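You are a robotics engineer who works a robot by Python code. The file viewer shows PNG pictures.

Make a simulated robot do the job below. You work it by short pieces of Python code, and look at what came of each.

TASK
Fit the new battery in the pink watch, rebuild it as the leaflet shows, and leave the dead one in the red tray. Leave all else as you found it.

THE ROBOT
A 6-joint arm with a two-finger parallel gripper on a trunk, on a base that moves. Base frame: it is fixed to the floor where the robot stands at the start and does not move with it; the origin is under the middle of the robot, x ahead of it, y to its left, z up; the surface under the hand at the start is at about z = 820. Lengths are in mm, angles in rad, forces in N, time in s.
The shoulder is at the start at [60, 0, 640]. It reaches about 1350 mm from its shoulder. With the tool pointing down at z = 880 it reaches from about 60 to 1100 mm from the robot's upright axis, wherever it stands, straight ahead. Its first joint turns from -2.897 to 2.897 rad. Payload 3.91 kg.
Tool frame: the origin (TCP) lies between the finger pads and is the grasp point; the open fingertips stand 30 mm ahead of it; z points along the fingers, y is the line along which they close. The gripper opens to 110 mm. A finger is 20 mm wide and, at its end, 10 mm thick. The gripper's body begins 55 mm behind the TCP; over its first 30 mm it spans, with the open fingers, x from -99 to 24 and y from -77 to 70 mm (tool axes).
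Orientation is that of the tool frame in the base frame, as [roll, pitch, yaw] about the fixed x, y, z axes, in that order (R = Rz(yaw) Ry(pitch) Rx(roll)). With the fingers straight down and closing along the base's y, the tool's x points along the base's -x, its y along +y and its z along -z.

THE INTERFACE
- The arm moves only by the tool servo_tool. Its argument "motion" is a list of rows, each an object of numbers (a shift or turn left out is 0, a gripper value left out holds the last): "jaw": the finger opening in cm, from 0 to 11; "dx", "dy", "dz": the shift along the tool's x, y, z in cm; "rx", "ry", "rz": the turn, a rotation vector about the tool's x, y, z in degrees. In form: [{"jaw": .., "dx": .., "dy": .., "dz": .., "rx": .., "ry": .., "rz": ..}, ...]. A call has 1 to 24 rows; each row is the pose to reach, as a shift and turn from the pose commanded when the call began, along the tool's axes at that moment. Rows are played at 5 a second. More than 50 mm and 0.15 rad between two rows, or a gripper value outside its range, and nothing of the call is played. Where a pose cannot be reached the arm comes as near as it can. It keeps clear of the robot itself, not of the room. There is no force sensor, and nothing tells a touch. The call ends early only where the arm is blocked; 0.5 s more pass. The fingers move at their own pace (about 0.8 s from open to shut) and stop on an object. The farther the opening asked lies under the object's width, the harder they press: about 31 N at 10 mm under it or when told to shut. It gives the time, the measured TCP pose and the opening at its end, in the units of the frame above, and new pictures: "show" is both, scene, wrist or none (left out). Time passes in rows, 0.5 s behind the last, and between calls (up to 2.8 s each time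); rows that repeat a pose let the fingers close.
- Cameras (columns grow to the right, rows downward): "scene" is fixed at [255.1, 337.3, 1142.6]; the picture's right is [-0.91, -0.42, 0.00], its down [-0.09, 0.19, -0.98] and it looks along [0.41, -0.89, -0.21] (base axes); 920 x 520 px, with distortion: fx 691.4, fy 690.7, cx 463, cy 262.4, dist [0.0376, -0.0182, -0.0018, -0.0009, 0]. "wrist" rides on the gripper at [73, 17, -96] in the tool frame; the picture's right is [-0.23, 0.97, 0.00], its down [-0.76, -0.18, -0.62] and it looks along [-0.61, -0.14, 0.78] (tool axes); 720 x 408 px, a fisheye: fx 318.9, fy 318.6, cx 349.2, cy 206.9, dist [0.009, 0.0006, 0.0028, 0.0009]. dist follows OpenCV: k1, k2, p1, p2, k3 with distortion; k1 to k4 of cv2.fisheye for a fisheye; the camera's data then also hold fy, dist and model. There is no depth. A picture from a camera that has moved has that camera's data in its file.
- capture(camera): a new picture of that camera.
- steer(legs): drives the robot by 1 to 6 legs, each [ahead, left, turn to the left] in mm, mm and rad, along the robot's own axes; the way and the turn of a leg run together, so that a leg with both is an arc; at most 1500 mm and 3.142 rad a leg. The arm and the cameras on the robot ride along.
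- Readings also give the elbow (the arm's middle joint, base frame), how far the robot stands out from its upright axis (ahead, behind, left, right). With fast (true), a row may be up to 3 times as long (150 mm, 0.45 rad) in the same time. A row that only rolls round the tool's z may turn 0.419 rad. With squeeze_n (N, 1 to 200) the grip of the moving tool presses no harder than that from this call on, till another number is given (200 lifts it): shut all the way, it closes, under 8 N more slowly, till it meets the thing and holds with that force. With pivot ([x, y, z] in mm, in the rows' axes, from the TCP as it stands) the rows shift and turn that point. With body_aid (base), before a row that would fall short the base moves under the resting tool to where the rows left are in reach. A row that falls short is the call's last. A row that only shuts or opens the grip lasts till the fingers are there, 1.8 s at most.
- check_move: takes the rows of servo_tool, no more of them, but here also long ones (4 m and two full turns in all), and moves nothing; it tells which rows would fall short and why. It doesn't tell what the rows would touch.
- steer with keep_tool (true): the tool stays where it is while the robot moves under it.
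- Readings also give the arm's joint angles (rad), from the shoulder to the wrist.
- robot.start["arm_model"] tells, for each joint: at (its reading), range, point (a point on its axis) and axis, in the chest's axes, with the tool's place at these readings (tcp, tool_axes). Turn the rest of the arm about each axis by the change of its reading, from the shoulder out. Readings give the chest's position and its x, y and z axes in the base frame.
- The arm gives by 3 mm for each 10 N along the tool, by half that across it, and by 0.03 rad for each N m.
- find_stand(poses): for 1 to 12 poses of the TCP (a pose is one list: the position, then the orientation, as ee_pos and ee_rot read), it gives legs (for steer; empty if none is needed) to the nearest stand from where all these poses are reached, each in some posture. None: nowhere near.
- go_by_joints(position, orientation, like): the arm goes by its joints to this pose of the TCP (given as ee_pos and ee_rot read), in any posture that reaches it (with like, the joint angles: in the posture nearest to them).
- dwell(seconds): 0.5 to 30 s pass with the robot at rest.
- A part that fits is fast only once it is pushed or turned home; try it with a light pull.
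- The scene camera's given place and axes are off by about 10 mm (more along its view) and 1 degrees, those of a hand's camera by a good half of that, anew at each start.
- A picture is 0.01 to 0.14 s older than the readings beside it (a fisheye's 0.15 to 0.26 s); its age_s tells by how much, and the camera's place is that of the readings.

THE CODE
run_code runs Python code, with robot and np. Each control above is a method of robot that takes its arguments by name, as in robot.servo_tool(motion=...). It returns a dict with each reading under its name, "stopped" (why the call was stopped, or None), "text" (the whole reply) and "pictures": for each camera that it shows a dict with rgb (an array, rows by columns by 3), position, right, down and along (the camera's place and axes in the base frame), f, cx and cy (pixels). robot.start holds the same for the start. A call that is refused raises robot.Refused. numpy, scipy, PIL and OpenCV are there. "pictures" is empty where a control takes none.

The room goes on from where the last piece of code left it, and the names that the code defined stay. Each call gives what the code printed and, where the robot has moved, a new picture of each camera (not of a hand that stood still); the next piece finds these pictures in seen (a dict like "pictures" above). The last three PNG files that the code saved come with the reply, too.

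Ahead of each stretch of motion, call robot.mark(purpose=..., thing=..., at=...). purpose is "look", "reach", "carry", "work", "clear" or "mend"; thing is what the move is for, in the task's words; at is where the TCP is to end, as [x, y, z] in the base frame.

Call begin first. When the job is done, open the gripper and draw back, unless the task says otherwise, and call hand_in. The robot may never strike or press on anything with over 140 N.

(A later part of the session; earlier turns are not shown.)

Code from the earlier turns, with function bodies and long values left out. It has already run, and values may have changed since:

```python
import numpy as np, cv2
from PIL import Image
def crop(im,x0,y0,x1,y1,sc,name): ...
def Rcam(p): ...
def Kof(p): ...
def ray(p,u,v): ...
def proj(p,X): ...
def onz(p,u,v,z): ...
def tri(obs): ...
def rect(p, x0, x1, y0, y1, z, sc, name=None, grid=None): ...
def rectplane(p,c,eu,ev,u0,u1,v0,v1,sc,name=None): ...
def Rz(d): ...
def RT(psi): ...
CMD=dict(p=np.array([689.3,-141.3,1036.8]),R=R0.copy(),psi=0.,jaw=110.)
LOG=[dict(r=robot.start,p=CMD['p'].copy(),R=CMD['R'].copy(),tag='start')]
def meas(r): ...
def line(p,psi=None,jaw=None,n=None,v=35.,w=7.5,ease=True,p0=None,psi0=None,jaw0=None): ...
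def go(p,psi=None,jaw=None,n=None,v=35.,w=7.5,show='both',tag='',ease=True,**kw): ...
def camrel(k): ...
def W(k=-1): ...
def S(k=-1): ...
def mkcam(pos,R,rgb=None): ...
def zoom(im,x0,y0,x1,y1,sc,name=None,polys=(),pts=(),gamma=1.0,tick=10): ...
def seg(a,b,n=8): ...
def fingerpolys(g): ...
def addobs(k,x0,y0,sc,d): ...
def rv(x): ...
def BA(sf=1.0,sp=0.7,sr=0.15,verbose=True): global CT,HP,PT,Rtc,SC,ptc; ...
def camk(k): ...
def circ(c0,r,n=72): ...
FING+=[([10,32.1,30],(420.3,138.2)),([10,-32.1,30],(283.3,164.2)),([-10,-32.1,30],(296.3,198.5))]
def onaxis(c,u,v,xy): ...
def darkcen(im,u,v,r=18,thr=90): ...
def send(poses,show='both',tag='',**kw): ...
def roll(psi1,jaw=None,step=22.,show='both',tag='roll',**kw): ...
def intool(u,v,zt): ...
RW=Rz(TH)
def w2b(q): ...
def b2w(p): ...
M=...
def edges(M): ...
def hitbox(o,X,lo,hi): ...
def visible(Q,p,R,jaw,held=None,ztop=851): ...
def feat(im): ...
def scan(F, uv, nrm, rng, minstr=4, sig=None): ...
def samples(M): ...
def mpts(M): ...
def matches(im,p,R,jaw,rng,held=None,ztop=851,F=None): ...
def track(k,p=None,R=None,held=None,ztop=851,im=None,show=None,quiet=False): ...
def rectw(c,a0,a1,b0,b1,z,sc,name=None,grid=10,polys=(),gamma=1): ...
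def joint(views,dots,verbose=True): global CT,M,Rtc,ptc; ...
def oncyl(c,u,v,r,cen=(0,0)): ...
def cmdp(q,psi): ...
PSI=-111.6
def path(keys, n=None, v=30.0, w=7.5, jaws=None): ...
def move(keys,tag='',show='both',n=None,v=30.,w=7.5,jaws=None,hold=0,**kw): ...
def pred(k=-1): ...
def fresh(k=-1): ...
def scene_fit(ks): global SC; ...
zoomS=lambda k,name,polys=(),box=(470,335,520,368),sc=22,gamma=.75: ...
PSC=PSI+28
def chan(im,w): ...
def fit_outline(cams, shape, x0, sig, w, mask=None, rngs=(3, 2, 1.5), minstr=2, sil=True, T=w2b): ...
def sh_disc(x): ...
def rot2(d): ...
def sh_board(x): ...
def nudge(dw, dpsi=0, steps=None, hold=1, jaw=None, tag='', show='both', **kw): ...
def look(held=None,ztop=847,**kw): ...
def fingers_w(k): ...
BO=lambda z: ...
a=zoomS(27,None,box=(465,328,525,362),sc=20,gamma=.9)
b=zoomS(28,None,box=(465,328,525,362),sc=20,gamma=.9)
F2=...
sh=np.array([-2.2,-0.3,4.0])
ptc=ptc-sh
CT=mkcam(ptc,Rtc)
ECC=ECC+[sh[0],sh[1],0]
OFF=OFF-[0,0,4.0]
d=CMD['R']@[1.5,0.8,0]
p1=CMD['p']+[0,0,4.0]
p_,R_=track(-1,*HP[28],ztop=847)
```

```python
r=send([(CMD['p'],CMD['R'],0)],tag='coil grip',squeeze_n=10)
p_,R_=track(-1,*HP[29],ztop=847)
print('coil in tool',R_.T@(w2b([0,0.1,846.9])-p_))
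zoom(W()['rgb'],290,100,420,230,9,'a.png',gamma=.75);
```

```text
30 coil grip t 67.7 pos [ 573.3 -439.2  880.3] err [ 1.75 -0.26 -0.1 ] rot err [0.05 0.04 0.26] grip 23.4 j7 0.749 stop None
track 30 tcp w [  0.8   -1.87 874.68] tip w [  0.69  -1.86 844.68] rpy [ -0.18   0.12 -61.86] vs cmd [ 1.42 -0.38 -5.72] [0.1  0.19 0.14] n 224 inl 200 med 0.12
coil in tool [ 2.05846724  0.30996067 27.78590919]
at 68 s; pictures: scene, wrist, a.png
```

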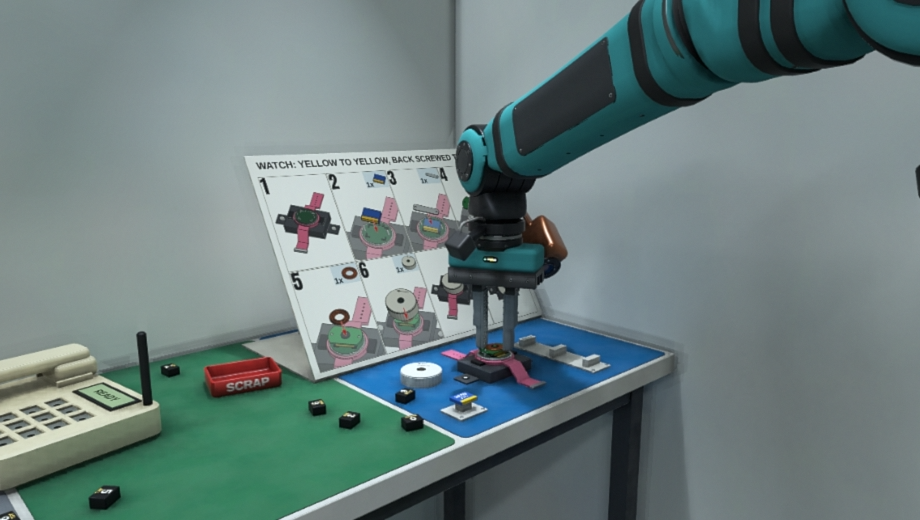

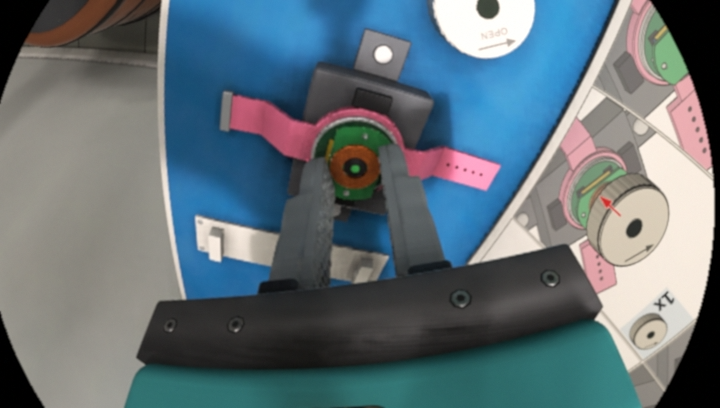

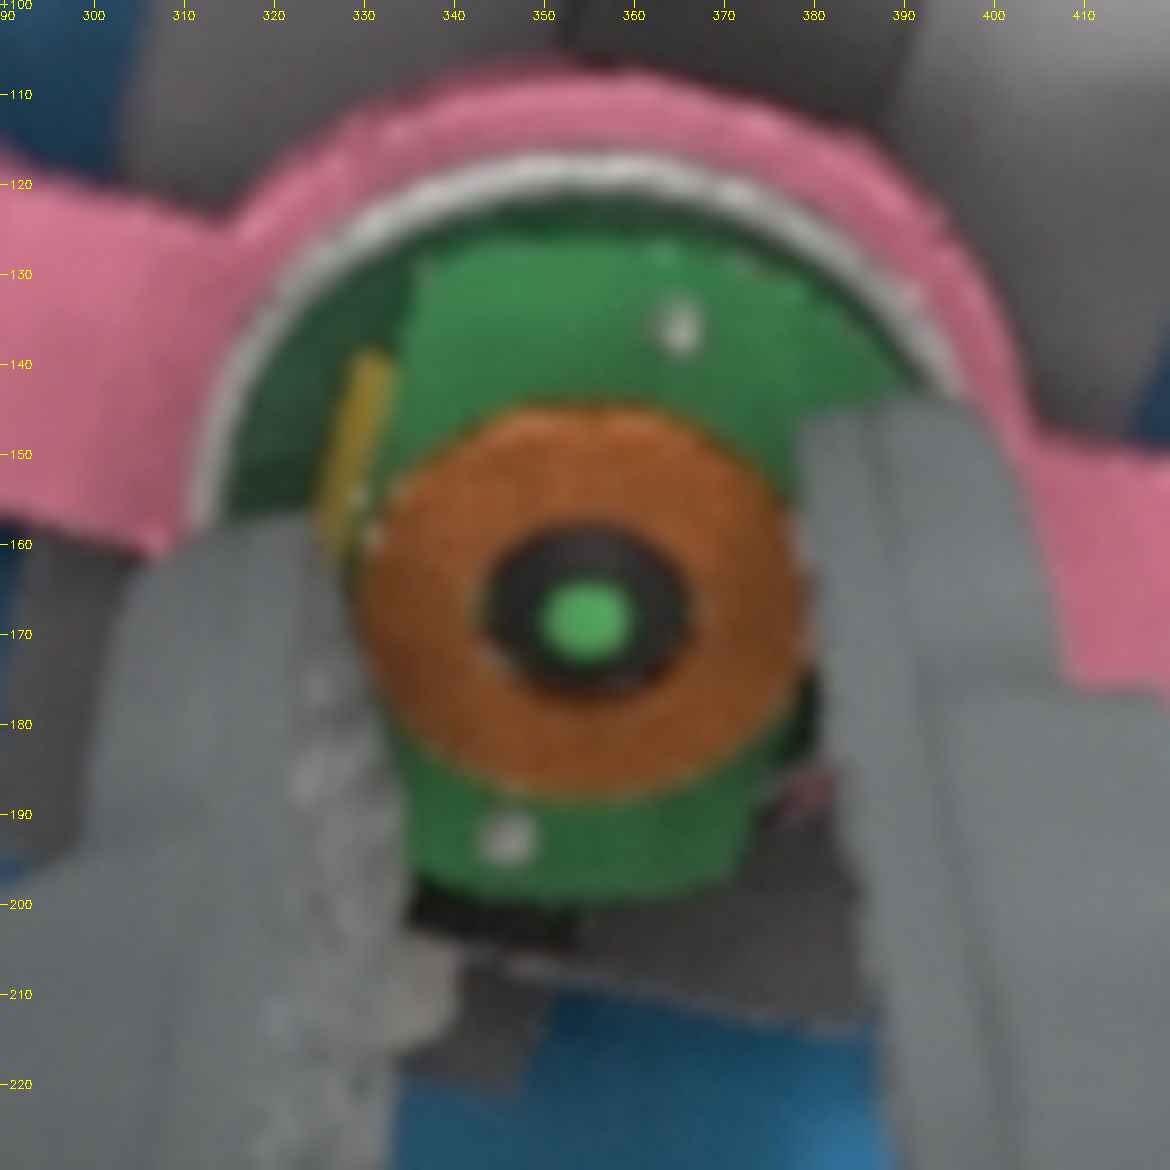

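```python
REST={k:np.array([M[k],(M['rsb0']+M['rsb1'])/2]) for k in('rn','rm','rf')}
robot.mark(purpose='carry',thing="the coil (brown ring)",at=w2b([*REST['rf'],856.5]).tolist())
r=send([(CMD['p']+[0,0,z],CMD['R'],None) for z in (2,4.5,8,12,12)],tag='coil up')
HELDC=([-13,-13,27],[13,13,31])
p_,R_=look(held=HELDC)
zoom(W()['rgb'],290,100,420,230,9,'a.png',gamma=.75); zoomS(-1,'b.png',box=(465,325,525,365),sc=18);
```

```text
31 coil up t 69.1 pos [ 572.2 -436.6  891.9] err [ 0.65  2.34 -0.5 ] rot err [0.05 0.04 0.26] grip 23.6 j7 0.749 stop None
track 31 tcp w [  0.35  -0.63 884.99] tip w [  0.25  -0.62 854.99] rpy [ -0.16   0.11 -61.85] vs cmd [ 1.45  0.94 -7.41] [0.09 0.17 0.15] n 252 inl 231 med 0.14
at 69 s; pictures: scene, wrist, a.png, b.png
```

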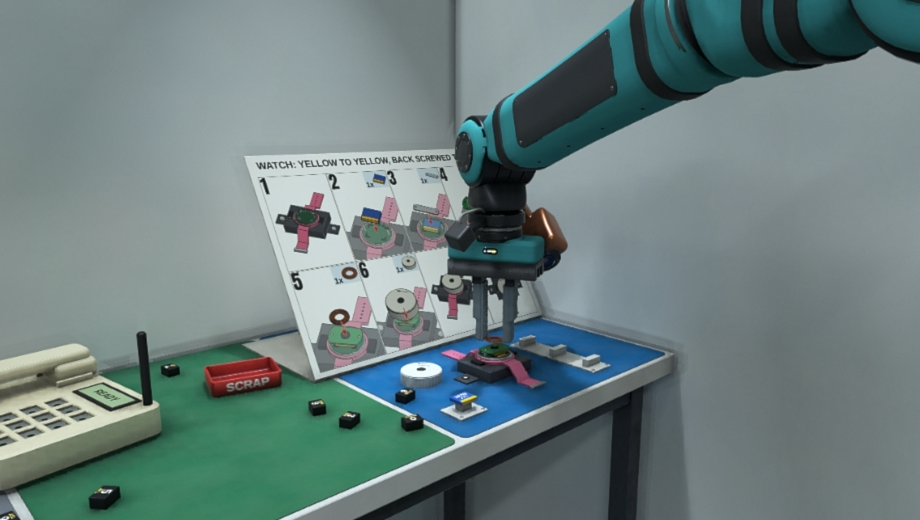

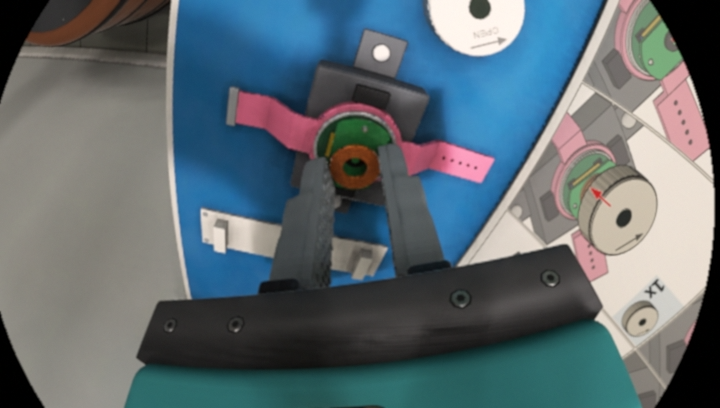

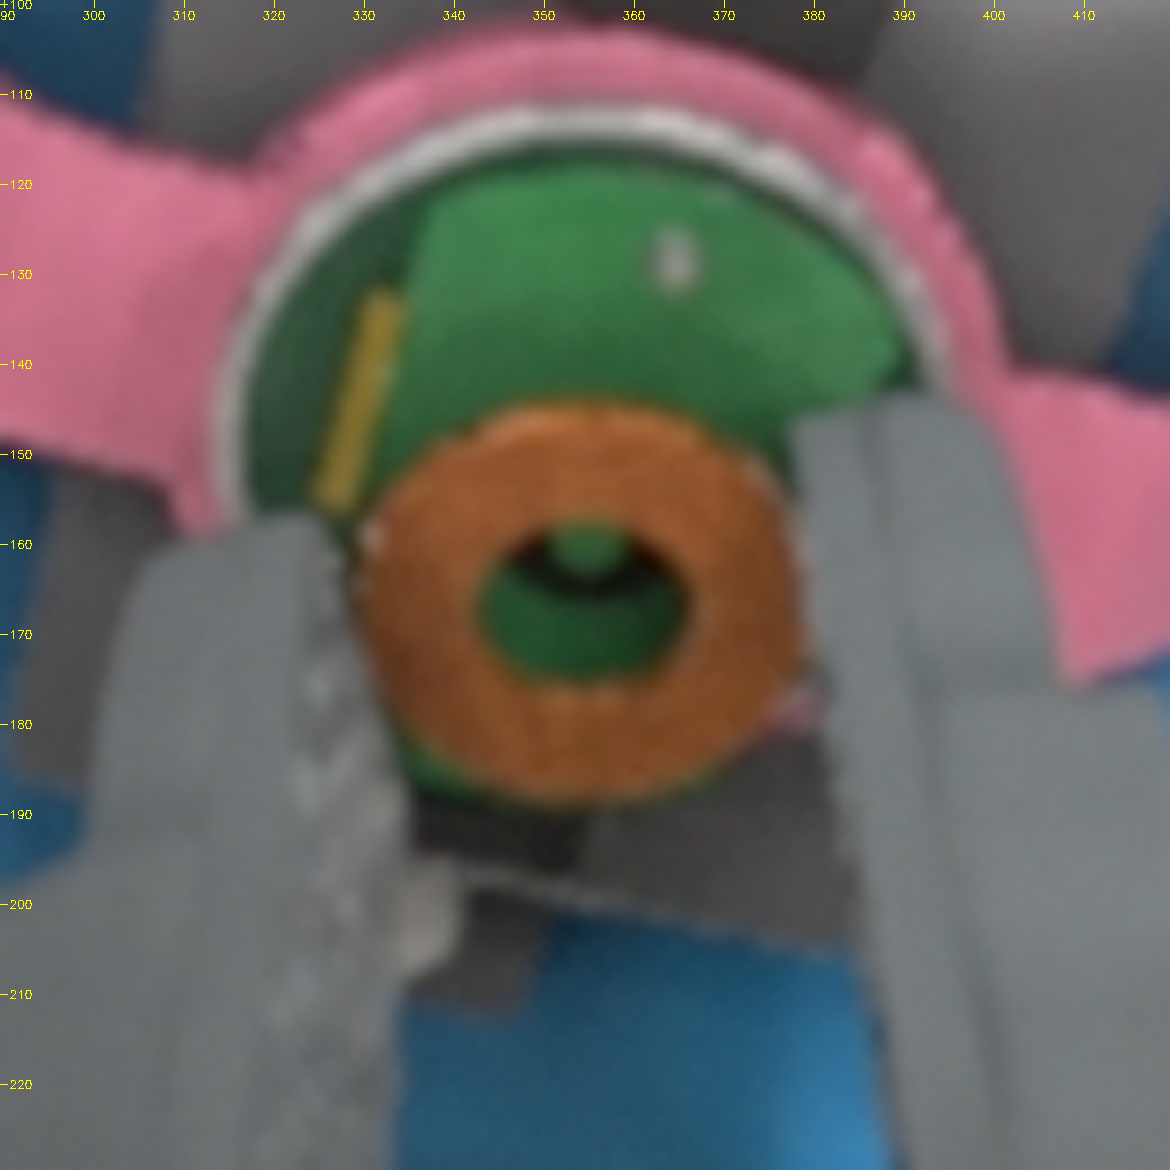

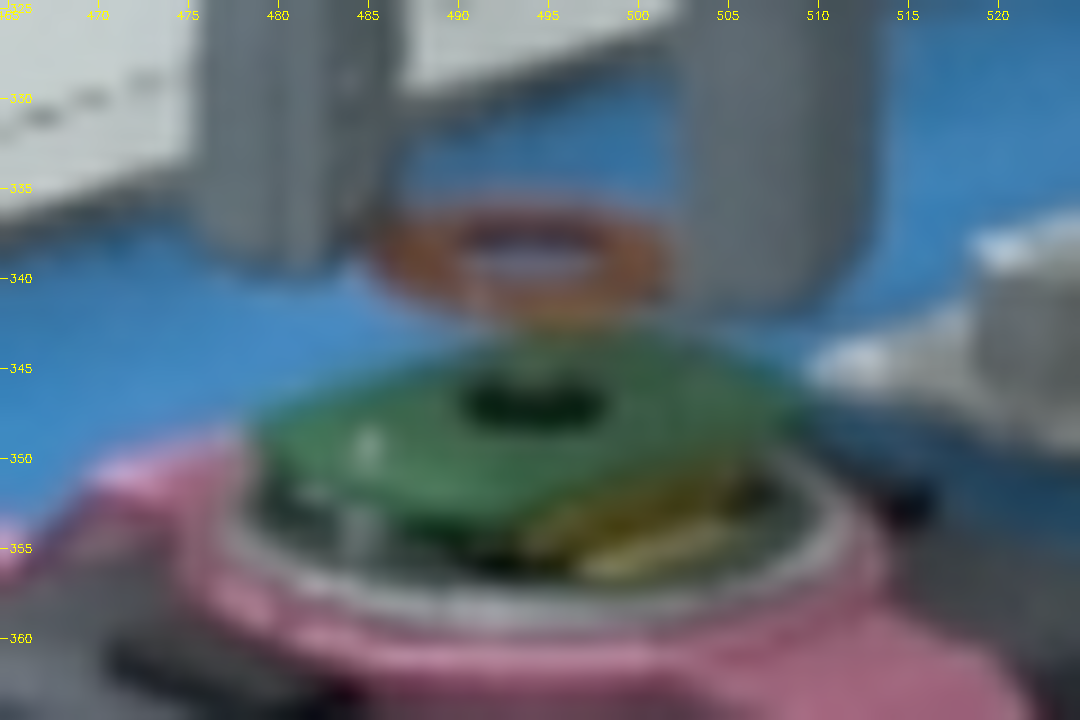

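```python
def tcp_for(part_w,in_tool,psi):  # TCP (watch frame) that puts a point held at in_tool on part_w
    return np.array(part_w,float)-RW.T@RT(psi)@np.array(in_tool,float)
q=tcp_for([*REST['rf'],M['zr']],[2.06,.3,30],PSC); print(q)
r=move([([8,-25,887],PSC),([q[0]-3,q[1]+10,876],PSC),(q+[0,0,8],PSC),(q+[0,0,3.5],PSC)],v=[18,28,12,3.5],tag='coil to rest',hold=1)
p_,R_=look(held=HELDC,show='a.png')
```

```text
[  35.95622121 -105.02127614  856.43743188]
32 coil to rest t 70.9 pos [ 567.6 -546.1  867.4] err [1.02 2.61 0.66] rot err [-0.16 -0.11  0.26] grip 23.6 j7 0.634 stop None
track 32 tcp w [  36.38 -104.9   861.63] tip w [  36.41 -104.91  831.63] rpy [  0.05  -0.04 -61.88] vs cmd [ 1.54  0.49 -5.11] [-0.03 -0.05  0.12] n 202 inl 187 med 0.11
at 71 s; pictures: scene, wrist, a.png
```

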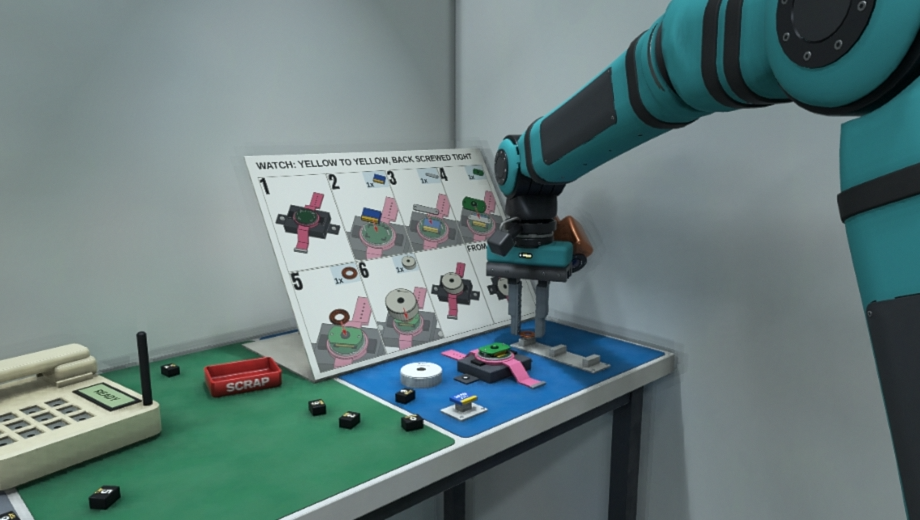

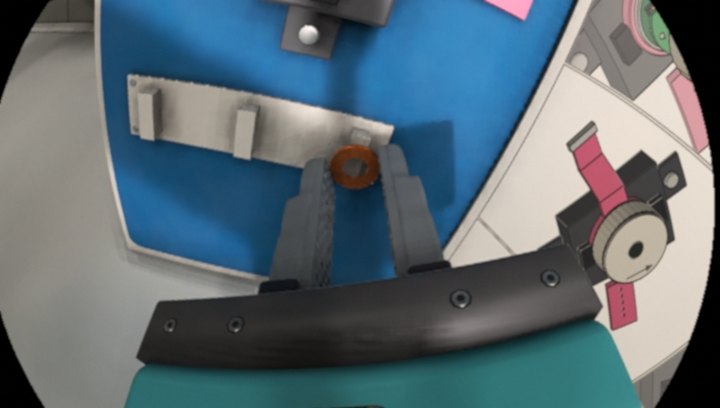

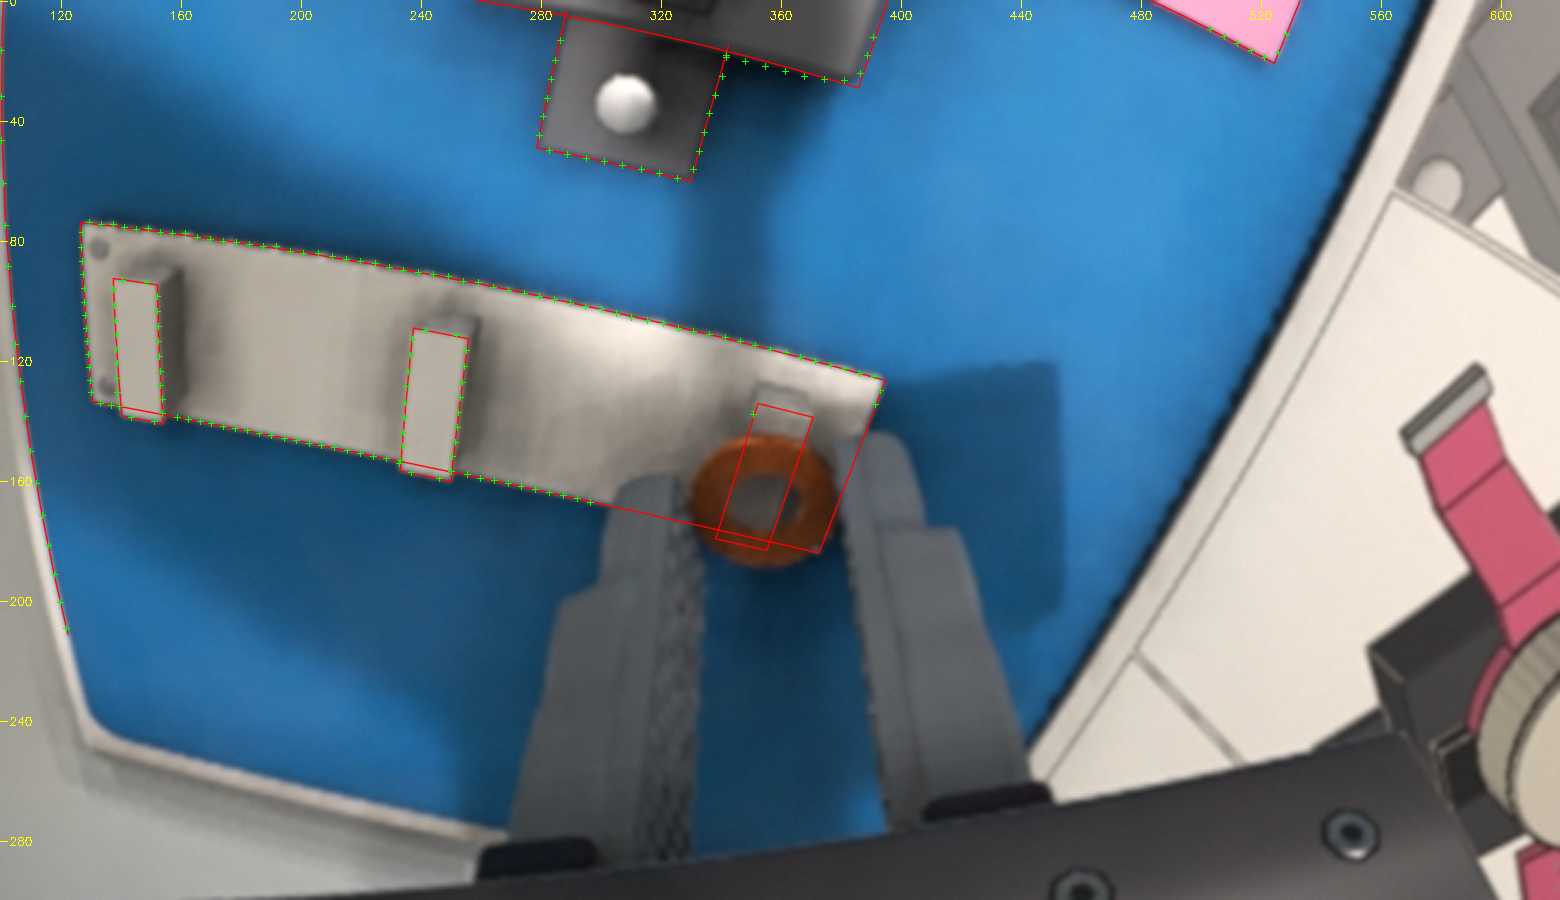

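```python
r=nudge([-0.2,0,-5.3],steps=3,tag='coil on rest')
p_,R_=look(held=HELDC)
def held_disc(k=-1):
    c=dict(CT,rgb=W(k)['rgb']); Fl=np.diag([1.,-1,-1]); 
    return fit_outline([c],sh_disc,[2,0,12,-27.8,1.5],[2,2,.05,.02,.05],[1,-1,0],T=lambda Q:Q@Fl)[0]
held_disc(31); held_disc();
```

```text
33 coil on rest t 71.8 pos [ 568.5 -548.   862.7] err [2.11 0.63 1.26] rot err [-0.15 -0.17  0.26] grip 23.6 j7 0.632 stop None
track 33 tcp w [  36.25 -105.72  856.66] tip w [  36.31 -105.77  826.66] rpy [  0.05  -0.14 -61.89] vs cmd [ 1.31 -0.29 -4.77] [-0.13 -0.07  0.11] n 201 inl 183 med 0.13
fit [  1.97  -0.07  11.91 -27.8    1.51] sd [0.03 0.03 0.02 0.02 0.05] n [60] med 0.14
fit [  1.52   0.09  11.96 -27.8    1.65] sd [0.06 0.04 0.04 0.02 0.19] n [60] med 0.21
at 72 s; pictures: scene, wrist
```

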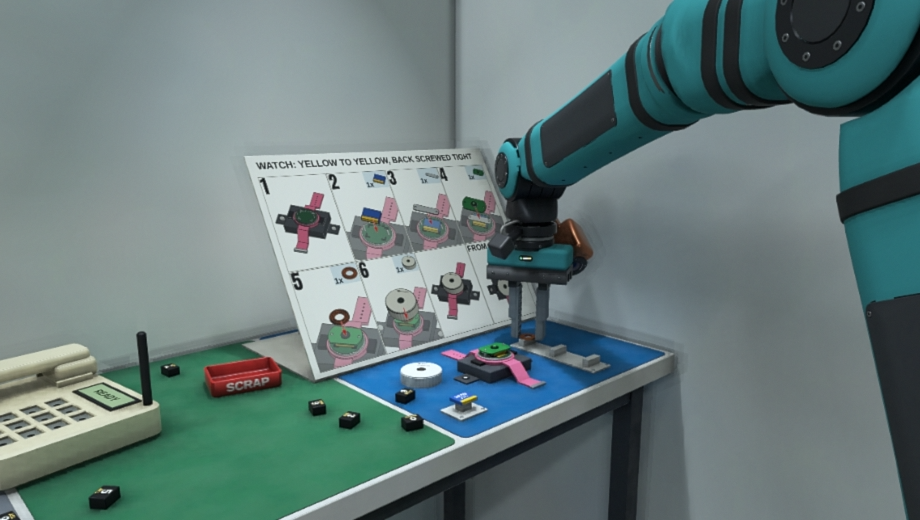

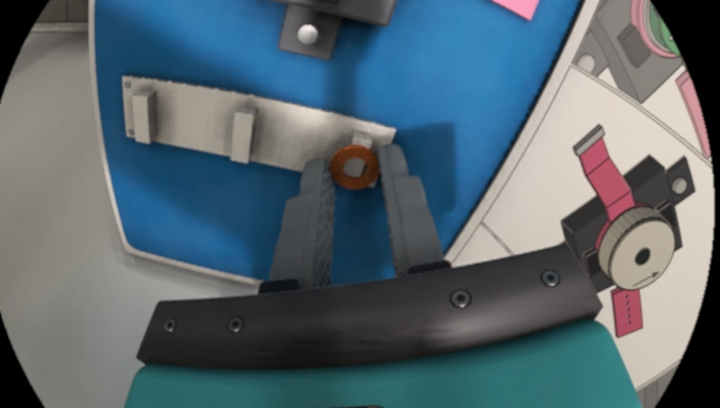

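```python
robot.mark(purpose='clear',thing="the coil (brown ring)",at=w2b([36,-105,870]).tolist())
r=send([(CMD['p'],CMD['R'],33)],tag='coil release')
p_,R_=look(held=HELDC); K_COIL=len(LOG)-1
xcoil,_=fit_outline([camk(-1)],sh_disc,[35.3,-103.5,12,828.7,1.5],[2,2,.05,.02,.05],[1,-1,0])
robot.mark(purpose='reach',thing="the green board",at=w2b([0,0,870.5]).tolist())
r=move([([36,-105,866],PSC),([30,-88,882],PSC-4),([4,-12,886],PSI+3),([0,0,882],PSI),([0,0,879.5],PSI)],v=[9,20,28,10,3],tag='over board',jaws=[(0.4,35)],hold=1)
p_,R_=look()
zoom(W()['rgb'],290,100,420,230,9,'a.png',gamma=.75);
xb,v2=fit_outline([camk(-1)],sh_board,[0,0,0,13.25,20.95,844.6,2],[1,1,2,.2,.2,.02,1],[-.5,1,0],sil=False)
```

```text
34 coil release t 72.4 pos [ 566.5 -548.7  861. ] err [ 0.11 -0.07 -0.44] rot err [-0.05 -0.1   0.14] grip 33.6 j7 0.632 stop None
track 34 tcp w [  36.08 -106.45  854.75] tip w [  36.1  -106.42  824.75] rpy [  0.06   0.02 -61.88] vs cmd [ 0.88 -0.9  -6.69] [ 0.03 -0.05  0.12] n 211 inl 193 med 0.13
fit [  35.58 -104.58   12.    828.7     1.51] sd [0.03 0.04 0.02 0.02 0.05] n [60] med 0.17
35 over board t 74.4 pos [ 573.9 -436.4  886.5] err [1.94 1.63 0.2 ] rot err [-0.33 -0.21 -0.05] grip 35.2 j7 1.243 stop None
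track 35 tcp w [  1.93   0.38 881.78] tip w [  2.1    0.26 851.78] rpy [  0.32  -0.22 -89.73] vs cmd [ 2.88  0.39 -4.52] [-0.32 -0.22  0.27] n 199 inl 176 med 0.11
fit [ -0.15   0.32   0.17  13.21  20.83 844.6    2.  ] sd [0.02 0.04 0.16 0.02 0.03 0.02 1.  ] n [72] med 0.11
at 74 s; pictures: scene, wrist, a.png
```

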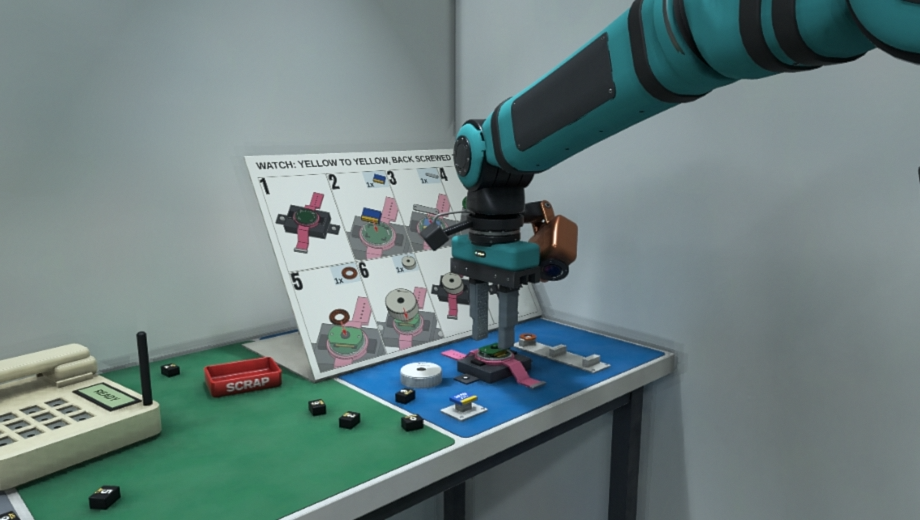

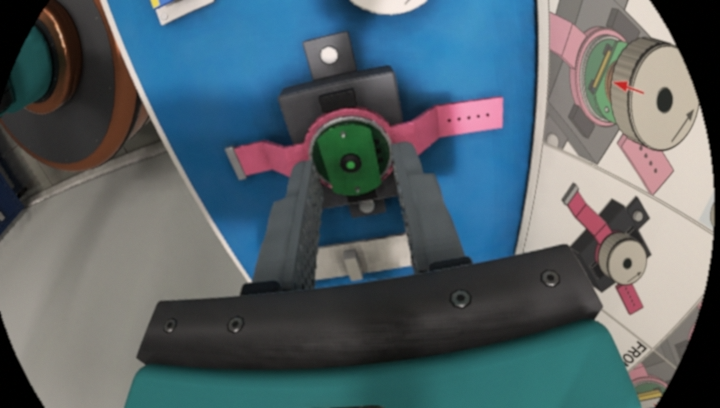

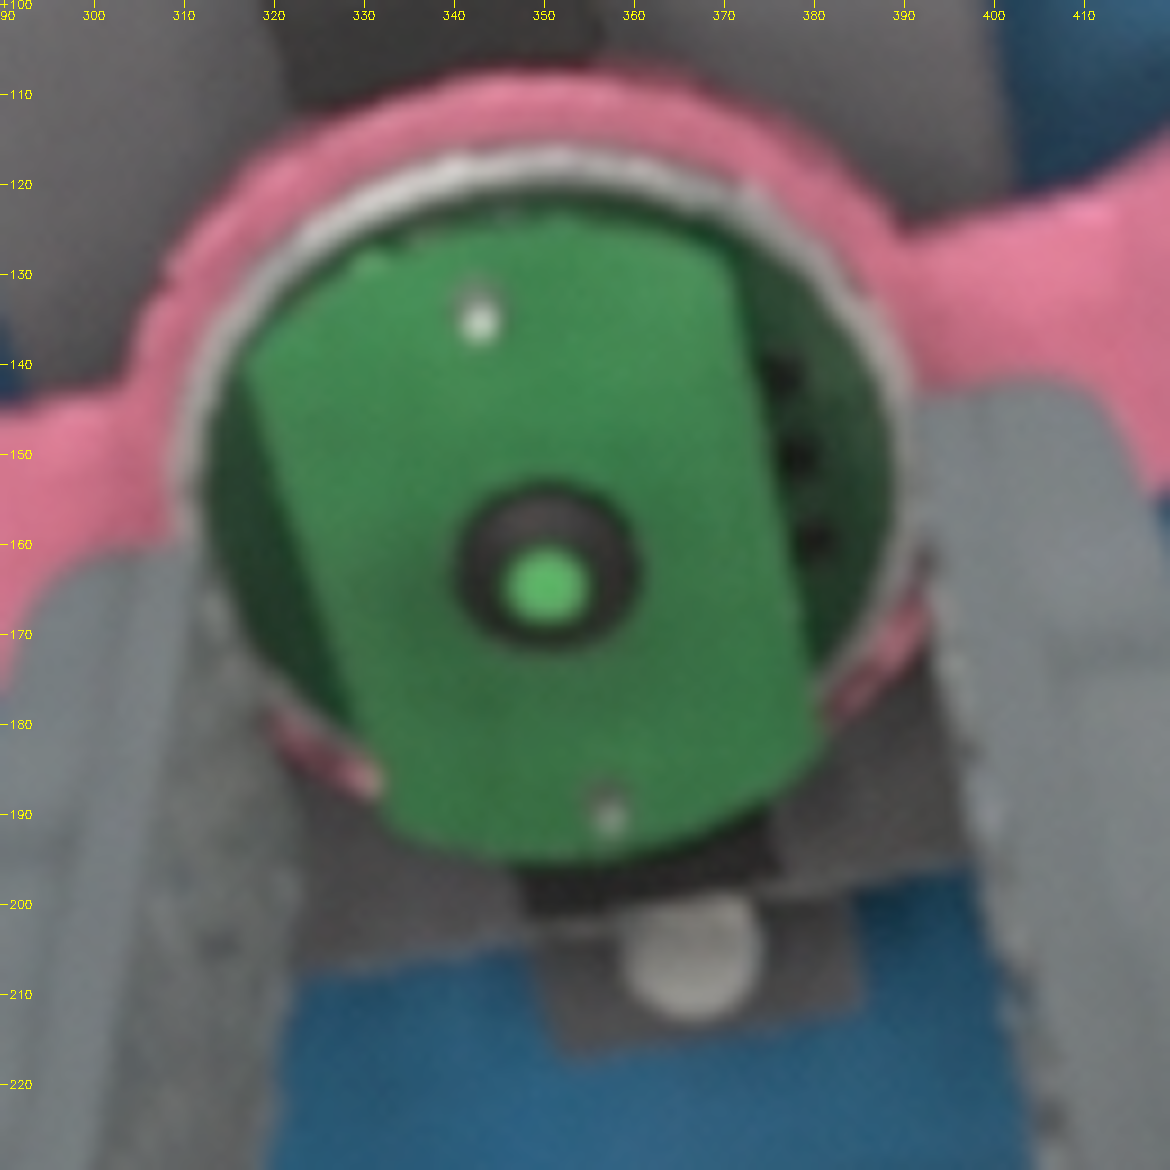

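```python
r=nudge([-1.0,0,-8.3],steps=3,hold=3,tag='board down')
p_,R_=look()
```

```text
36 board down t 75.7 pos [ 572.6 -436.6  877.2] err [ 1.57  1.06 -0.8 ] rot err [-0.22 -0.26 -0.05] grip 35.2 j7 1.241 stop None
track 36 tcp w [ -0.38  -0.   871.84] tip w [ -0.22  -0.07 841.85] rpy [  0.32  -0.14 -89.97] vs cmd [ 1.52  0.52 -6.16] [-0.24 -0.25  0.03] n 171 inl 155 med 0.13
at 76 s; pictures: scene, wrist
```

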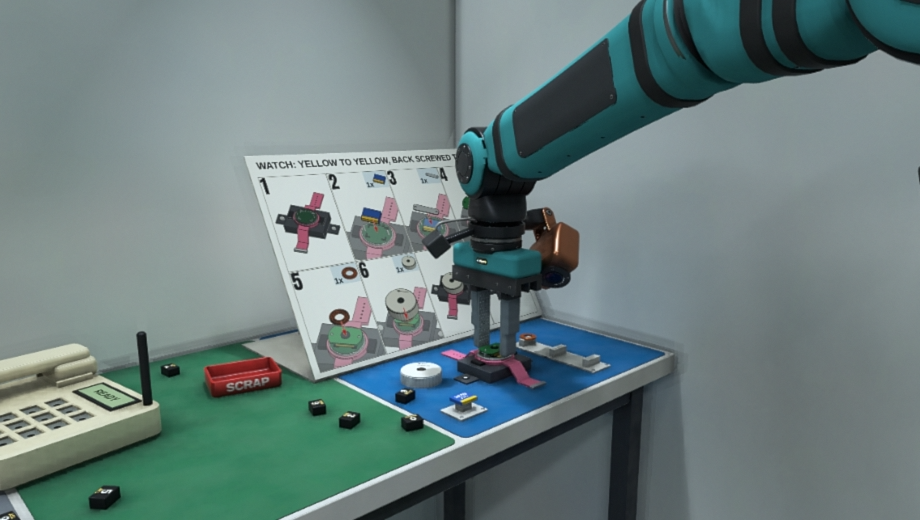

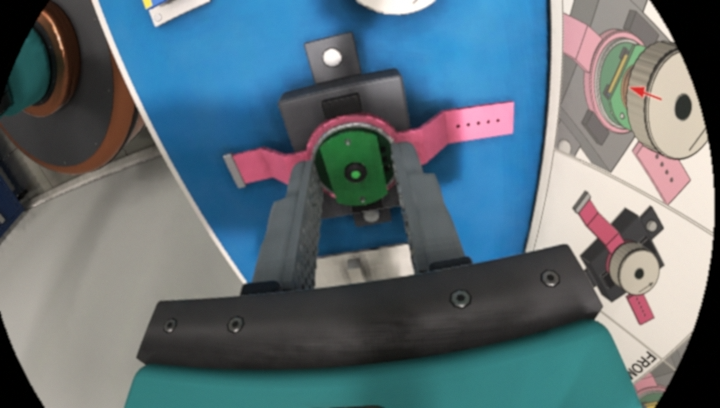

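```python
r=send([(CMD['p'],CMD['R'],0)],tag='board grip')
HELDB=([-22,-14,24],[22,14,30])
p_,R_=look(); K_BG=len(LOG)-1
robot.mark(purpose='carry',thing="the green board",at=w2b([*REST['rm'],856]).tolist())
r=send([(CMD['p']+[0,0,z],CMD['R'],None) for z in (1.5,3.5,6.5,11,14,14,14)],tag='board up')
p_,R_=look(held=HELDB)
a=zoom(W(K_BG)['rgb'],300,105,410,225,7,gamma=.75); b=zoom(W()['rgb'],300,105,410,225,7,gamma=.75); Image.fromarray(np.hstack([a,b])).save('a.png'); zoomS(-1,'b.png',box=(465,325,525,365),sc=18);
```

```text
37 board grip t 76.9 pos [ 572.8 -437.1  877.1] err [ 1.77  0.56 -0.9 ] rot err [-0.17  0.03 -0.05] grip 25.6 j7 1.241 stop None
track 37 tcp w [ -0.16  -0.34 871.65] tip w [ -0.08  -0.37 841.65] rpy [  0.14  -0.06 -89.97] vs cmd [ 1.61  0.12 -6.35] [-0.1  -0.11  0.03] n 167 inl 150 med 0.15
38 board up t 78.4 pos [ 572.  -436.1  891.9] err [ 0.97  1.56 -0.1 ] rot err [-0.07 -0.01 -0.05] grip 25.6 j7 1.239 stop None
track 38 tcp w [ -0.55  -0.61 885.15] tip w [ -0.55  -0.59 855.15] rpy [  0.01   0.04 -90.01] vs cmd [ 1.15  0.02 -6.85] [ 0.03 -0.02 -0.01] n 200 inl 178 med 0.16
at 78 s; pictures: scene, wrist, a.png, b.png
```

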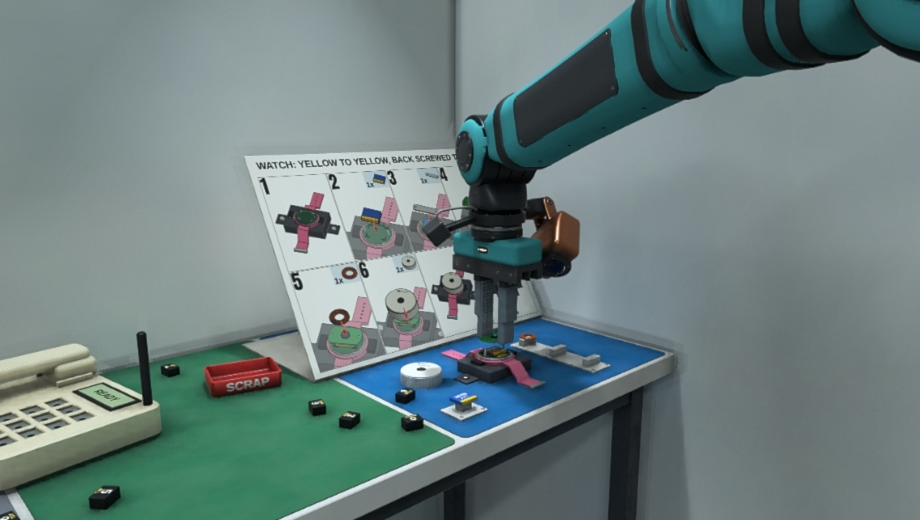

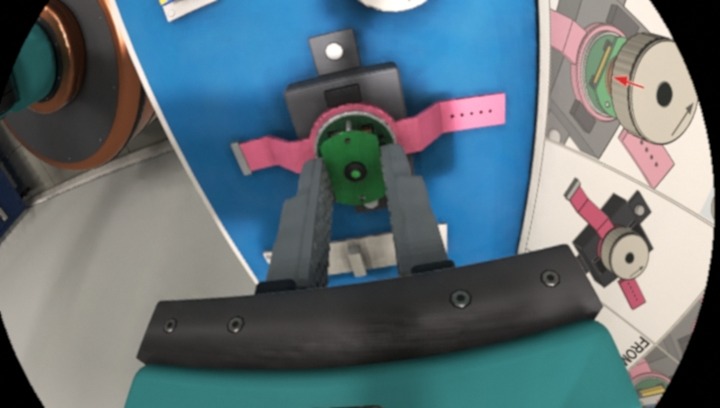

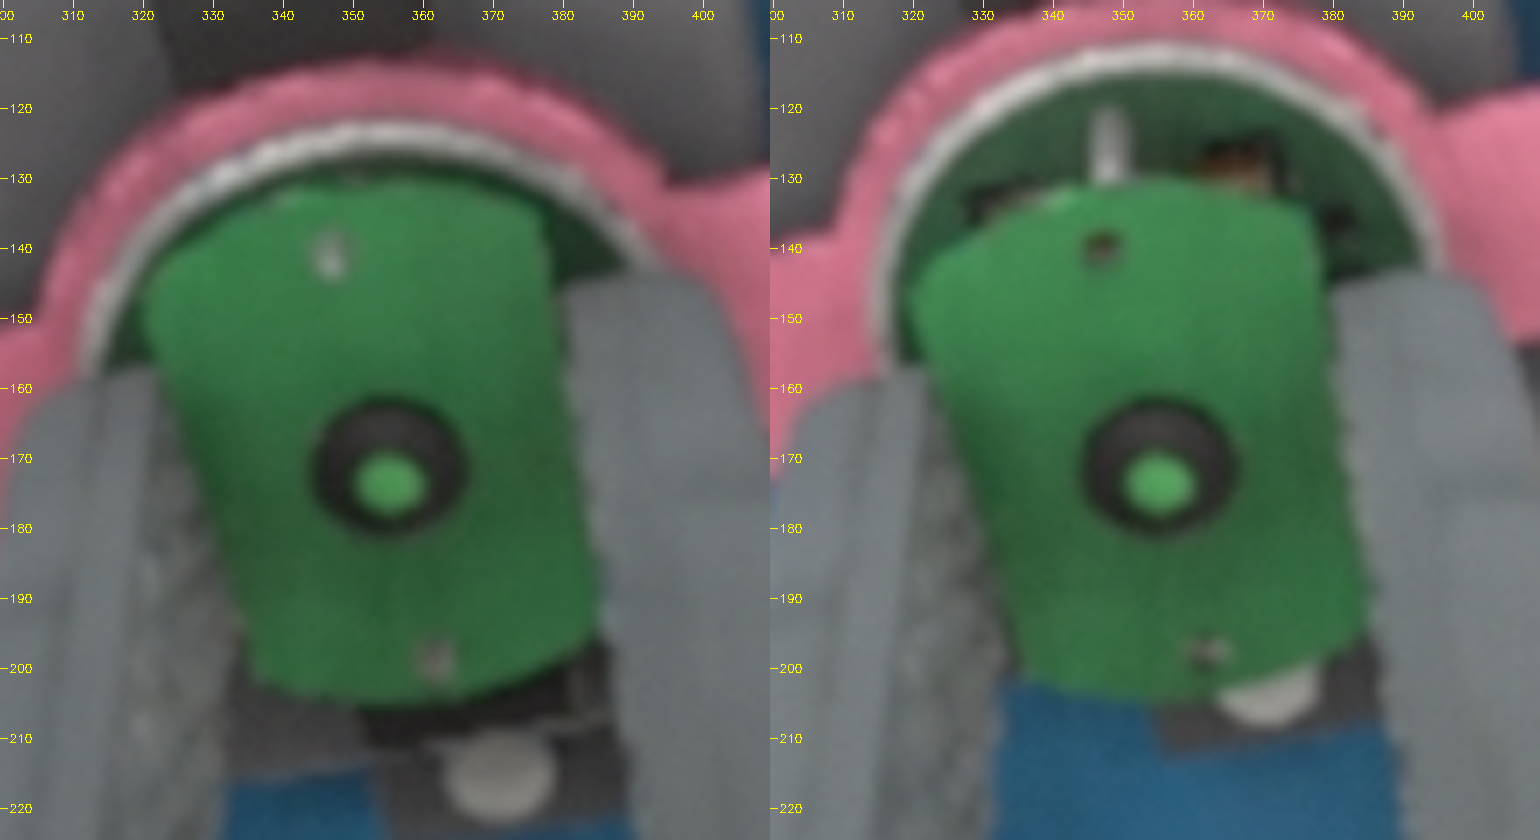

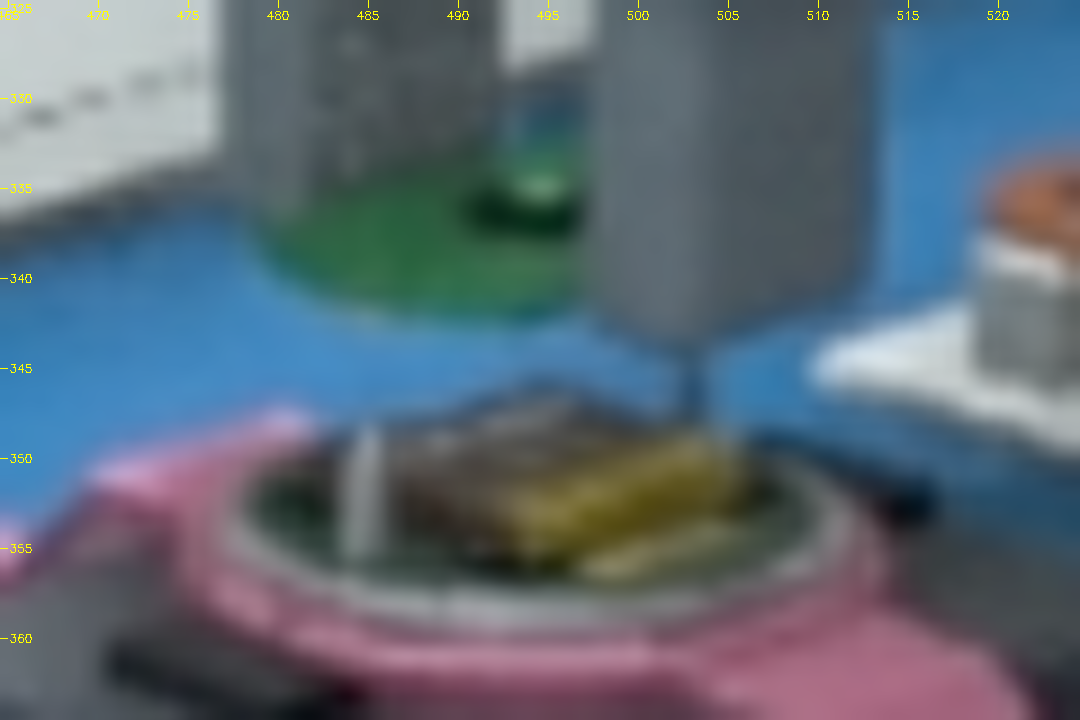

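```python
def avg(cam,n=8): return np.mean([robot.capture(camera=cam)['pictures'][cam]['rgb'] for i in range(n)],0).round().astype(np.uint8)
sa=avg('scene'); wa=avg('wrist')
zb=855.15+2.95
a=zoom(sa,468,326,522,364,22,gamma=.7,tick=5); Image.fromarray(a).save('a.png')
zoom(wa,310,105,400,215,11,'b.png',gamma=.6)
# leaflet rectified from the best scene picture
im=np.mean([S(k)['rgb'] for k in (32,33)],0).astype(np.uint8)
zoom(S(0)['rgb'],400,160,500,250,12,'c.png',tick=0);
```

```text
at 78 s; pictures: a.png, b.png, c.png
```

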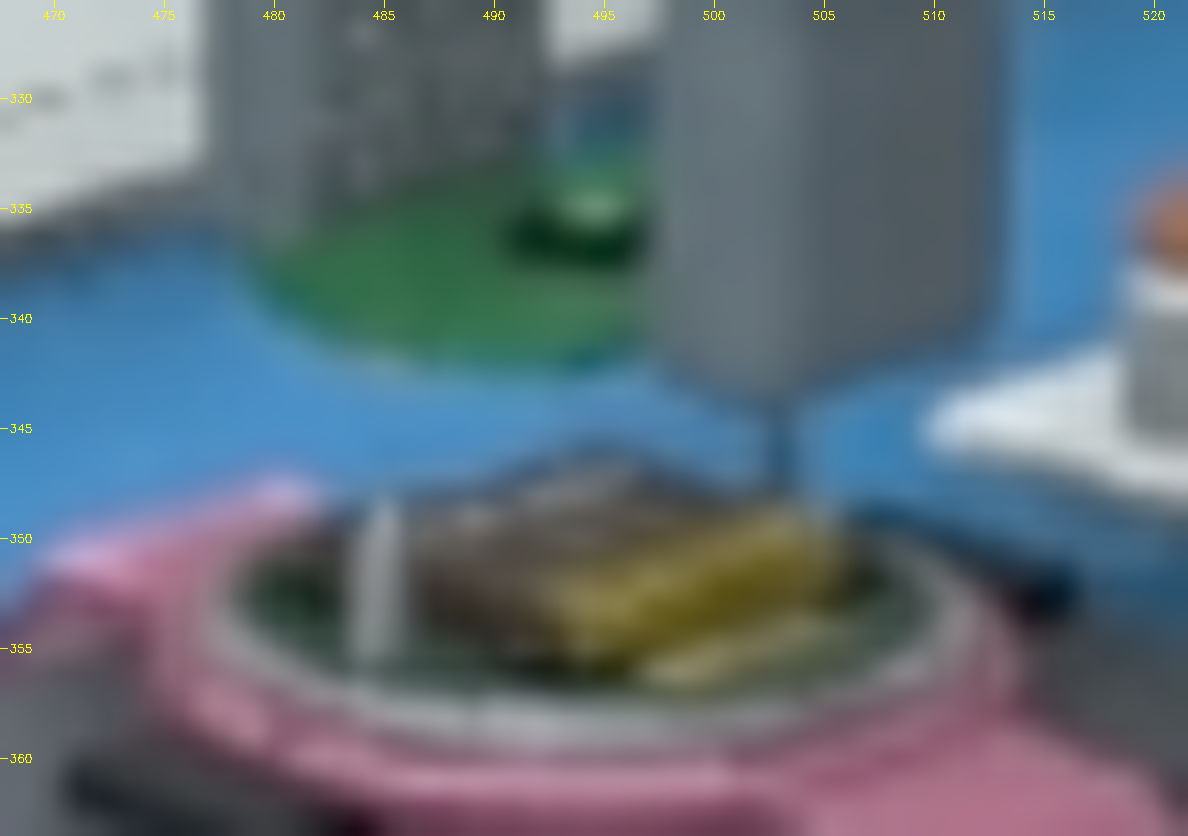

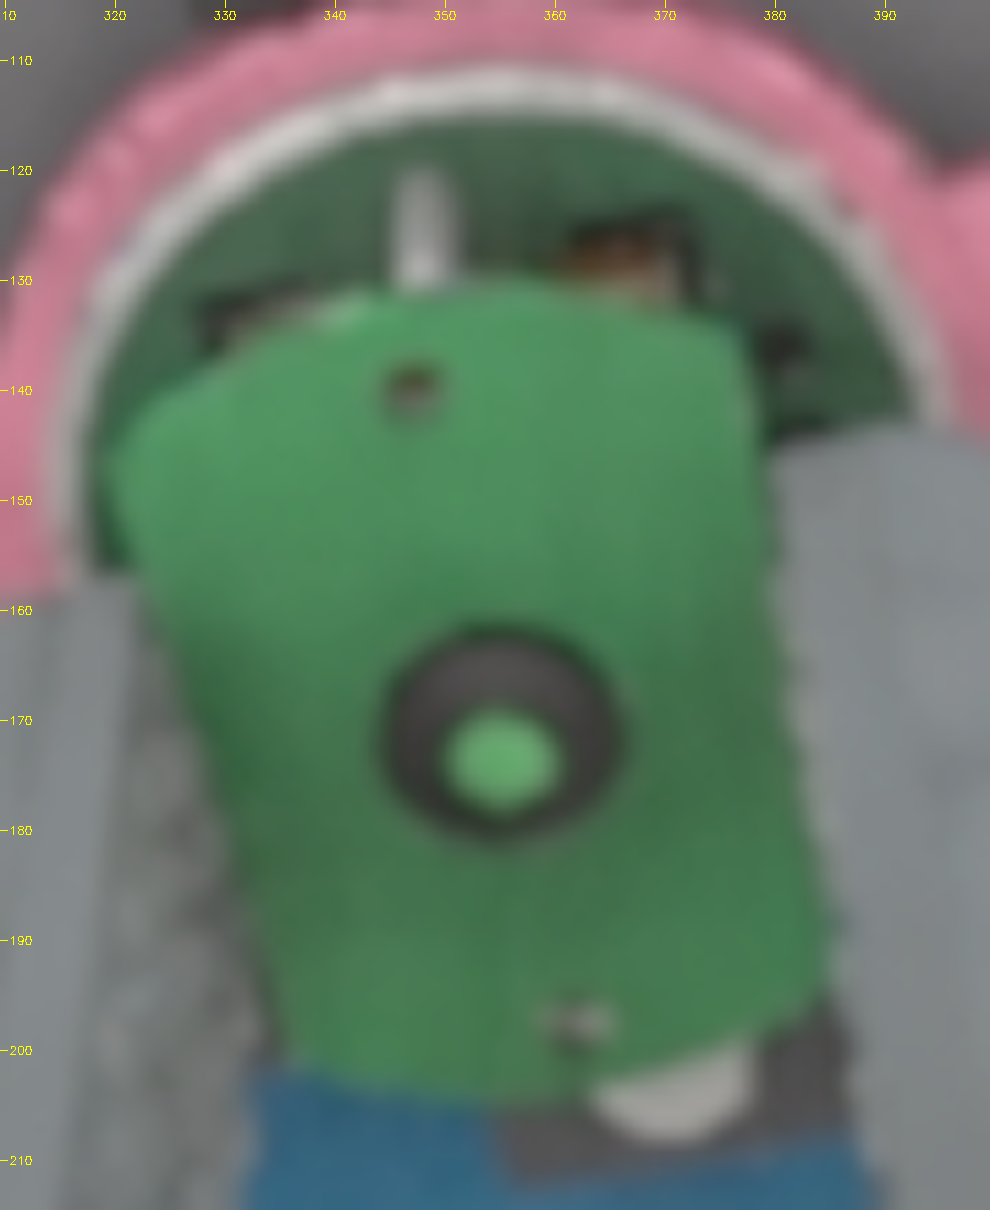

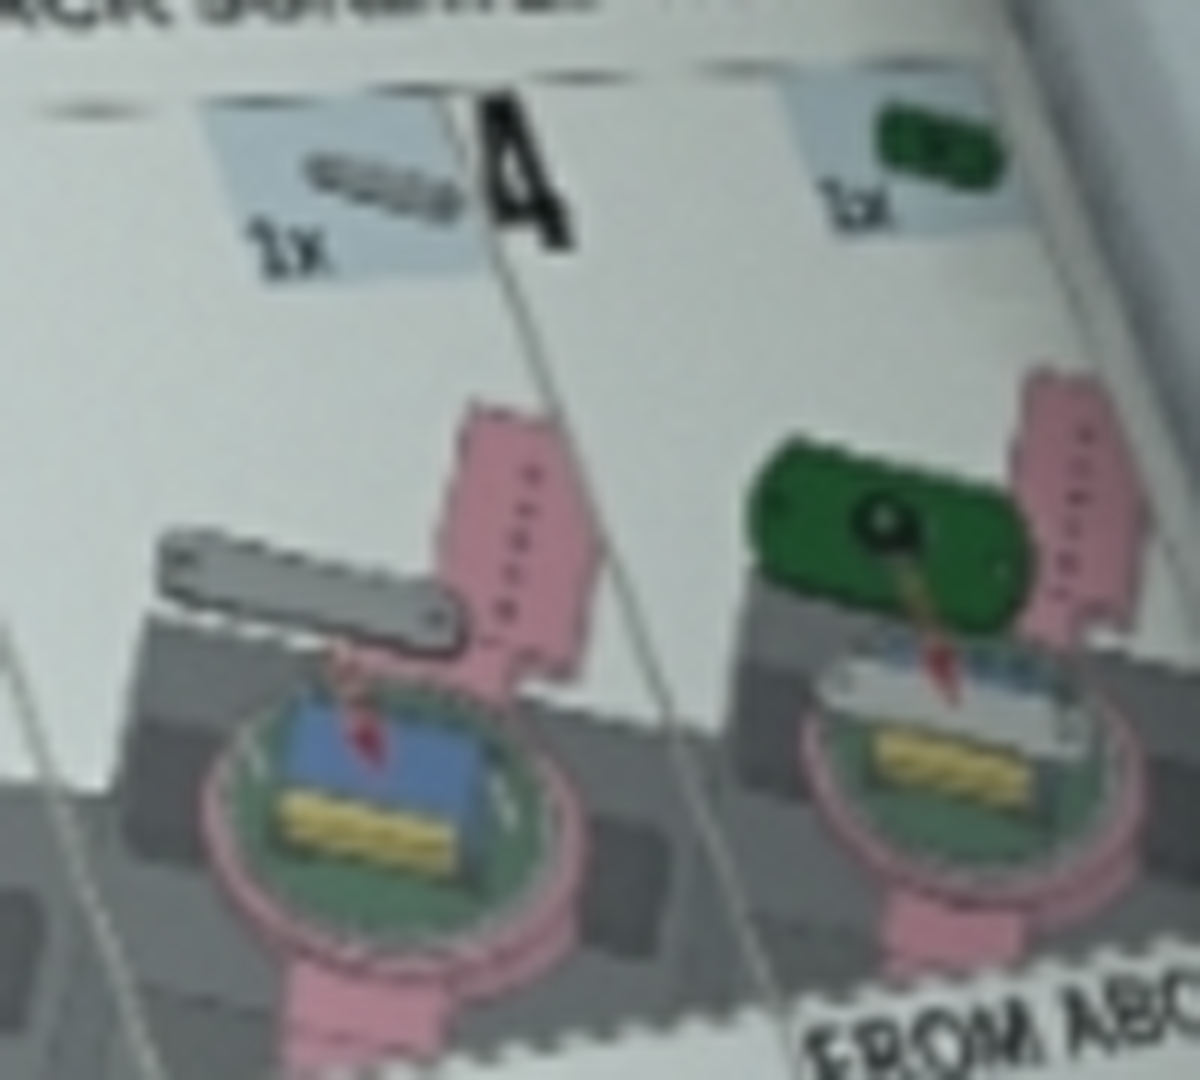

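```python
OFF=np.array([1.5,0.7,-6.6])
p_,R_=HP[K_BG]; BIN=R_.T@(w2b([0,0.1,844.6])-p_); print('board top centre in tool',BIN)
q=tcp_for([*REST['rm'],M['zr']],[BIN[0],BIN[1],31],PSI); print(q)
r=move([([-4,-22,885],PSI),([q[0]+2,q[1]+14,876],PSI),(q+[0,0,9],PSI),(q+[0,0,3.5],PSI)],v=[11,17,9,3.5],tag='board to rest',hold=3)
p_,R_=look(held=HELDB)
zoom(W()['rgb'],280,0,440,220,6,'a.png',gamma=.75); zoomS(-1,'b.png',box=(465,320,590,375),sc=11);
```

```text
board top centre in tool [ 0.4683364   0.09026528 27.05397605]
[ -20.28974104 -103.52989904  857.43743188]
39 board to rest t 81.1 pos [ 515.4 -525.9  867.4] err [ 0.47  0.67 -0.14] rot err [-0.07 -0.01 -0.05] grip 25.6 j7 1.091 stop None
track 39 tcp w [ -20.38 -103.73  861.02] tip w [ -20.4  -103.7   831.02] rpy [ -0.05   0.07 -90.  ] vs cmd [ 0.85  0.34 -6.52] [0.08 0.02 0.  ] n 184 inl 161 med 0.14
at 81 s; pictures: scene, wrist, a.png, b.png
```

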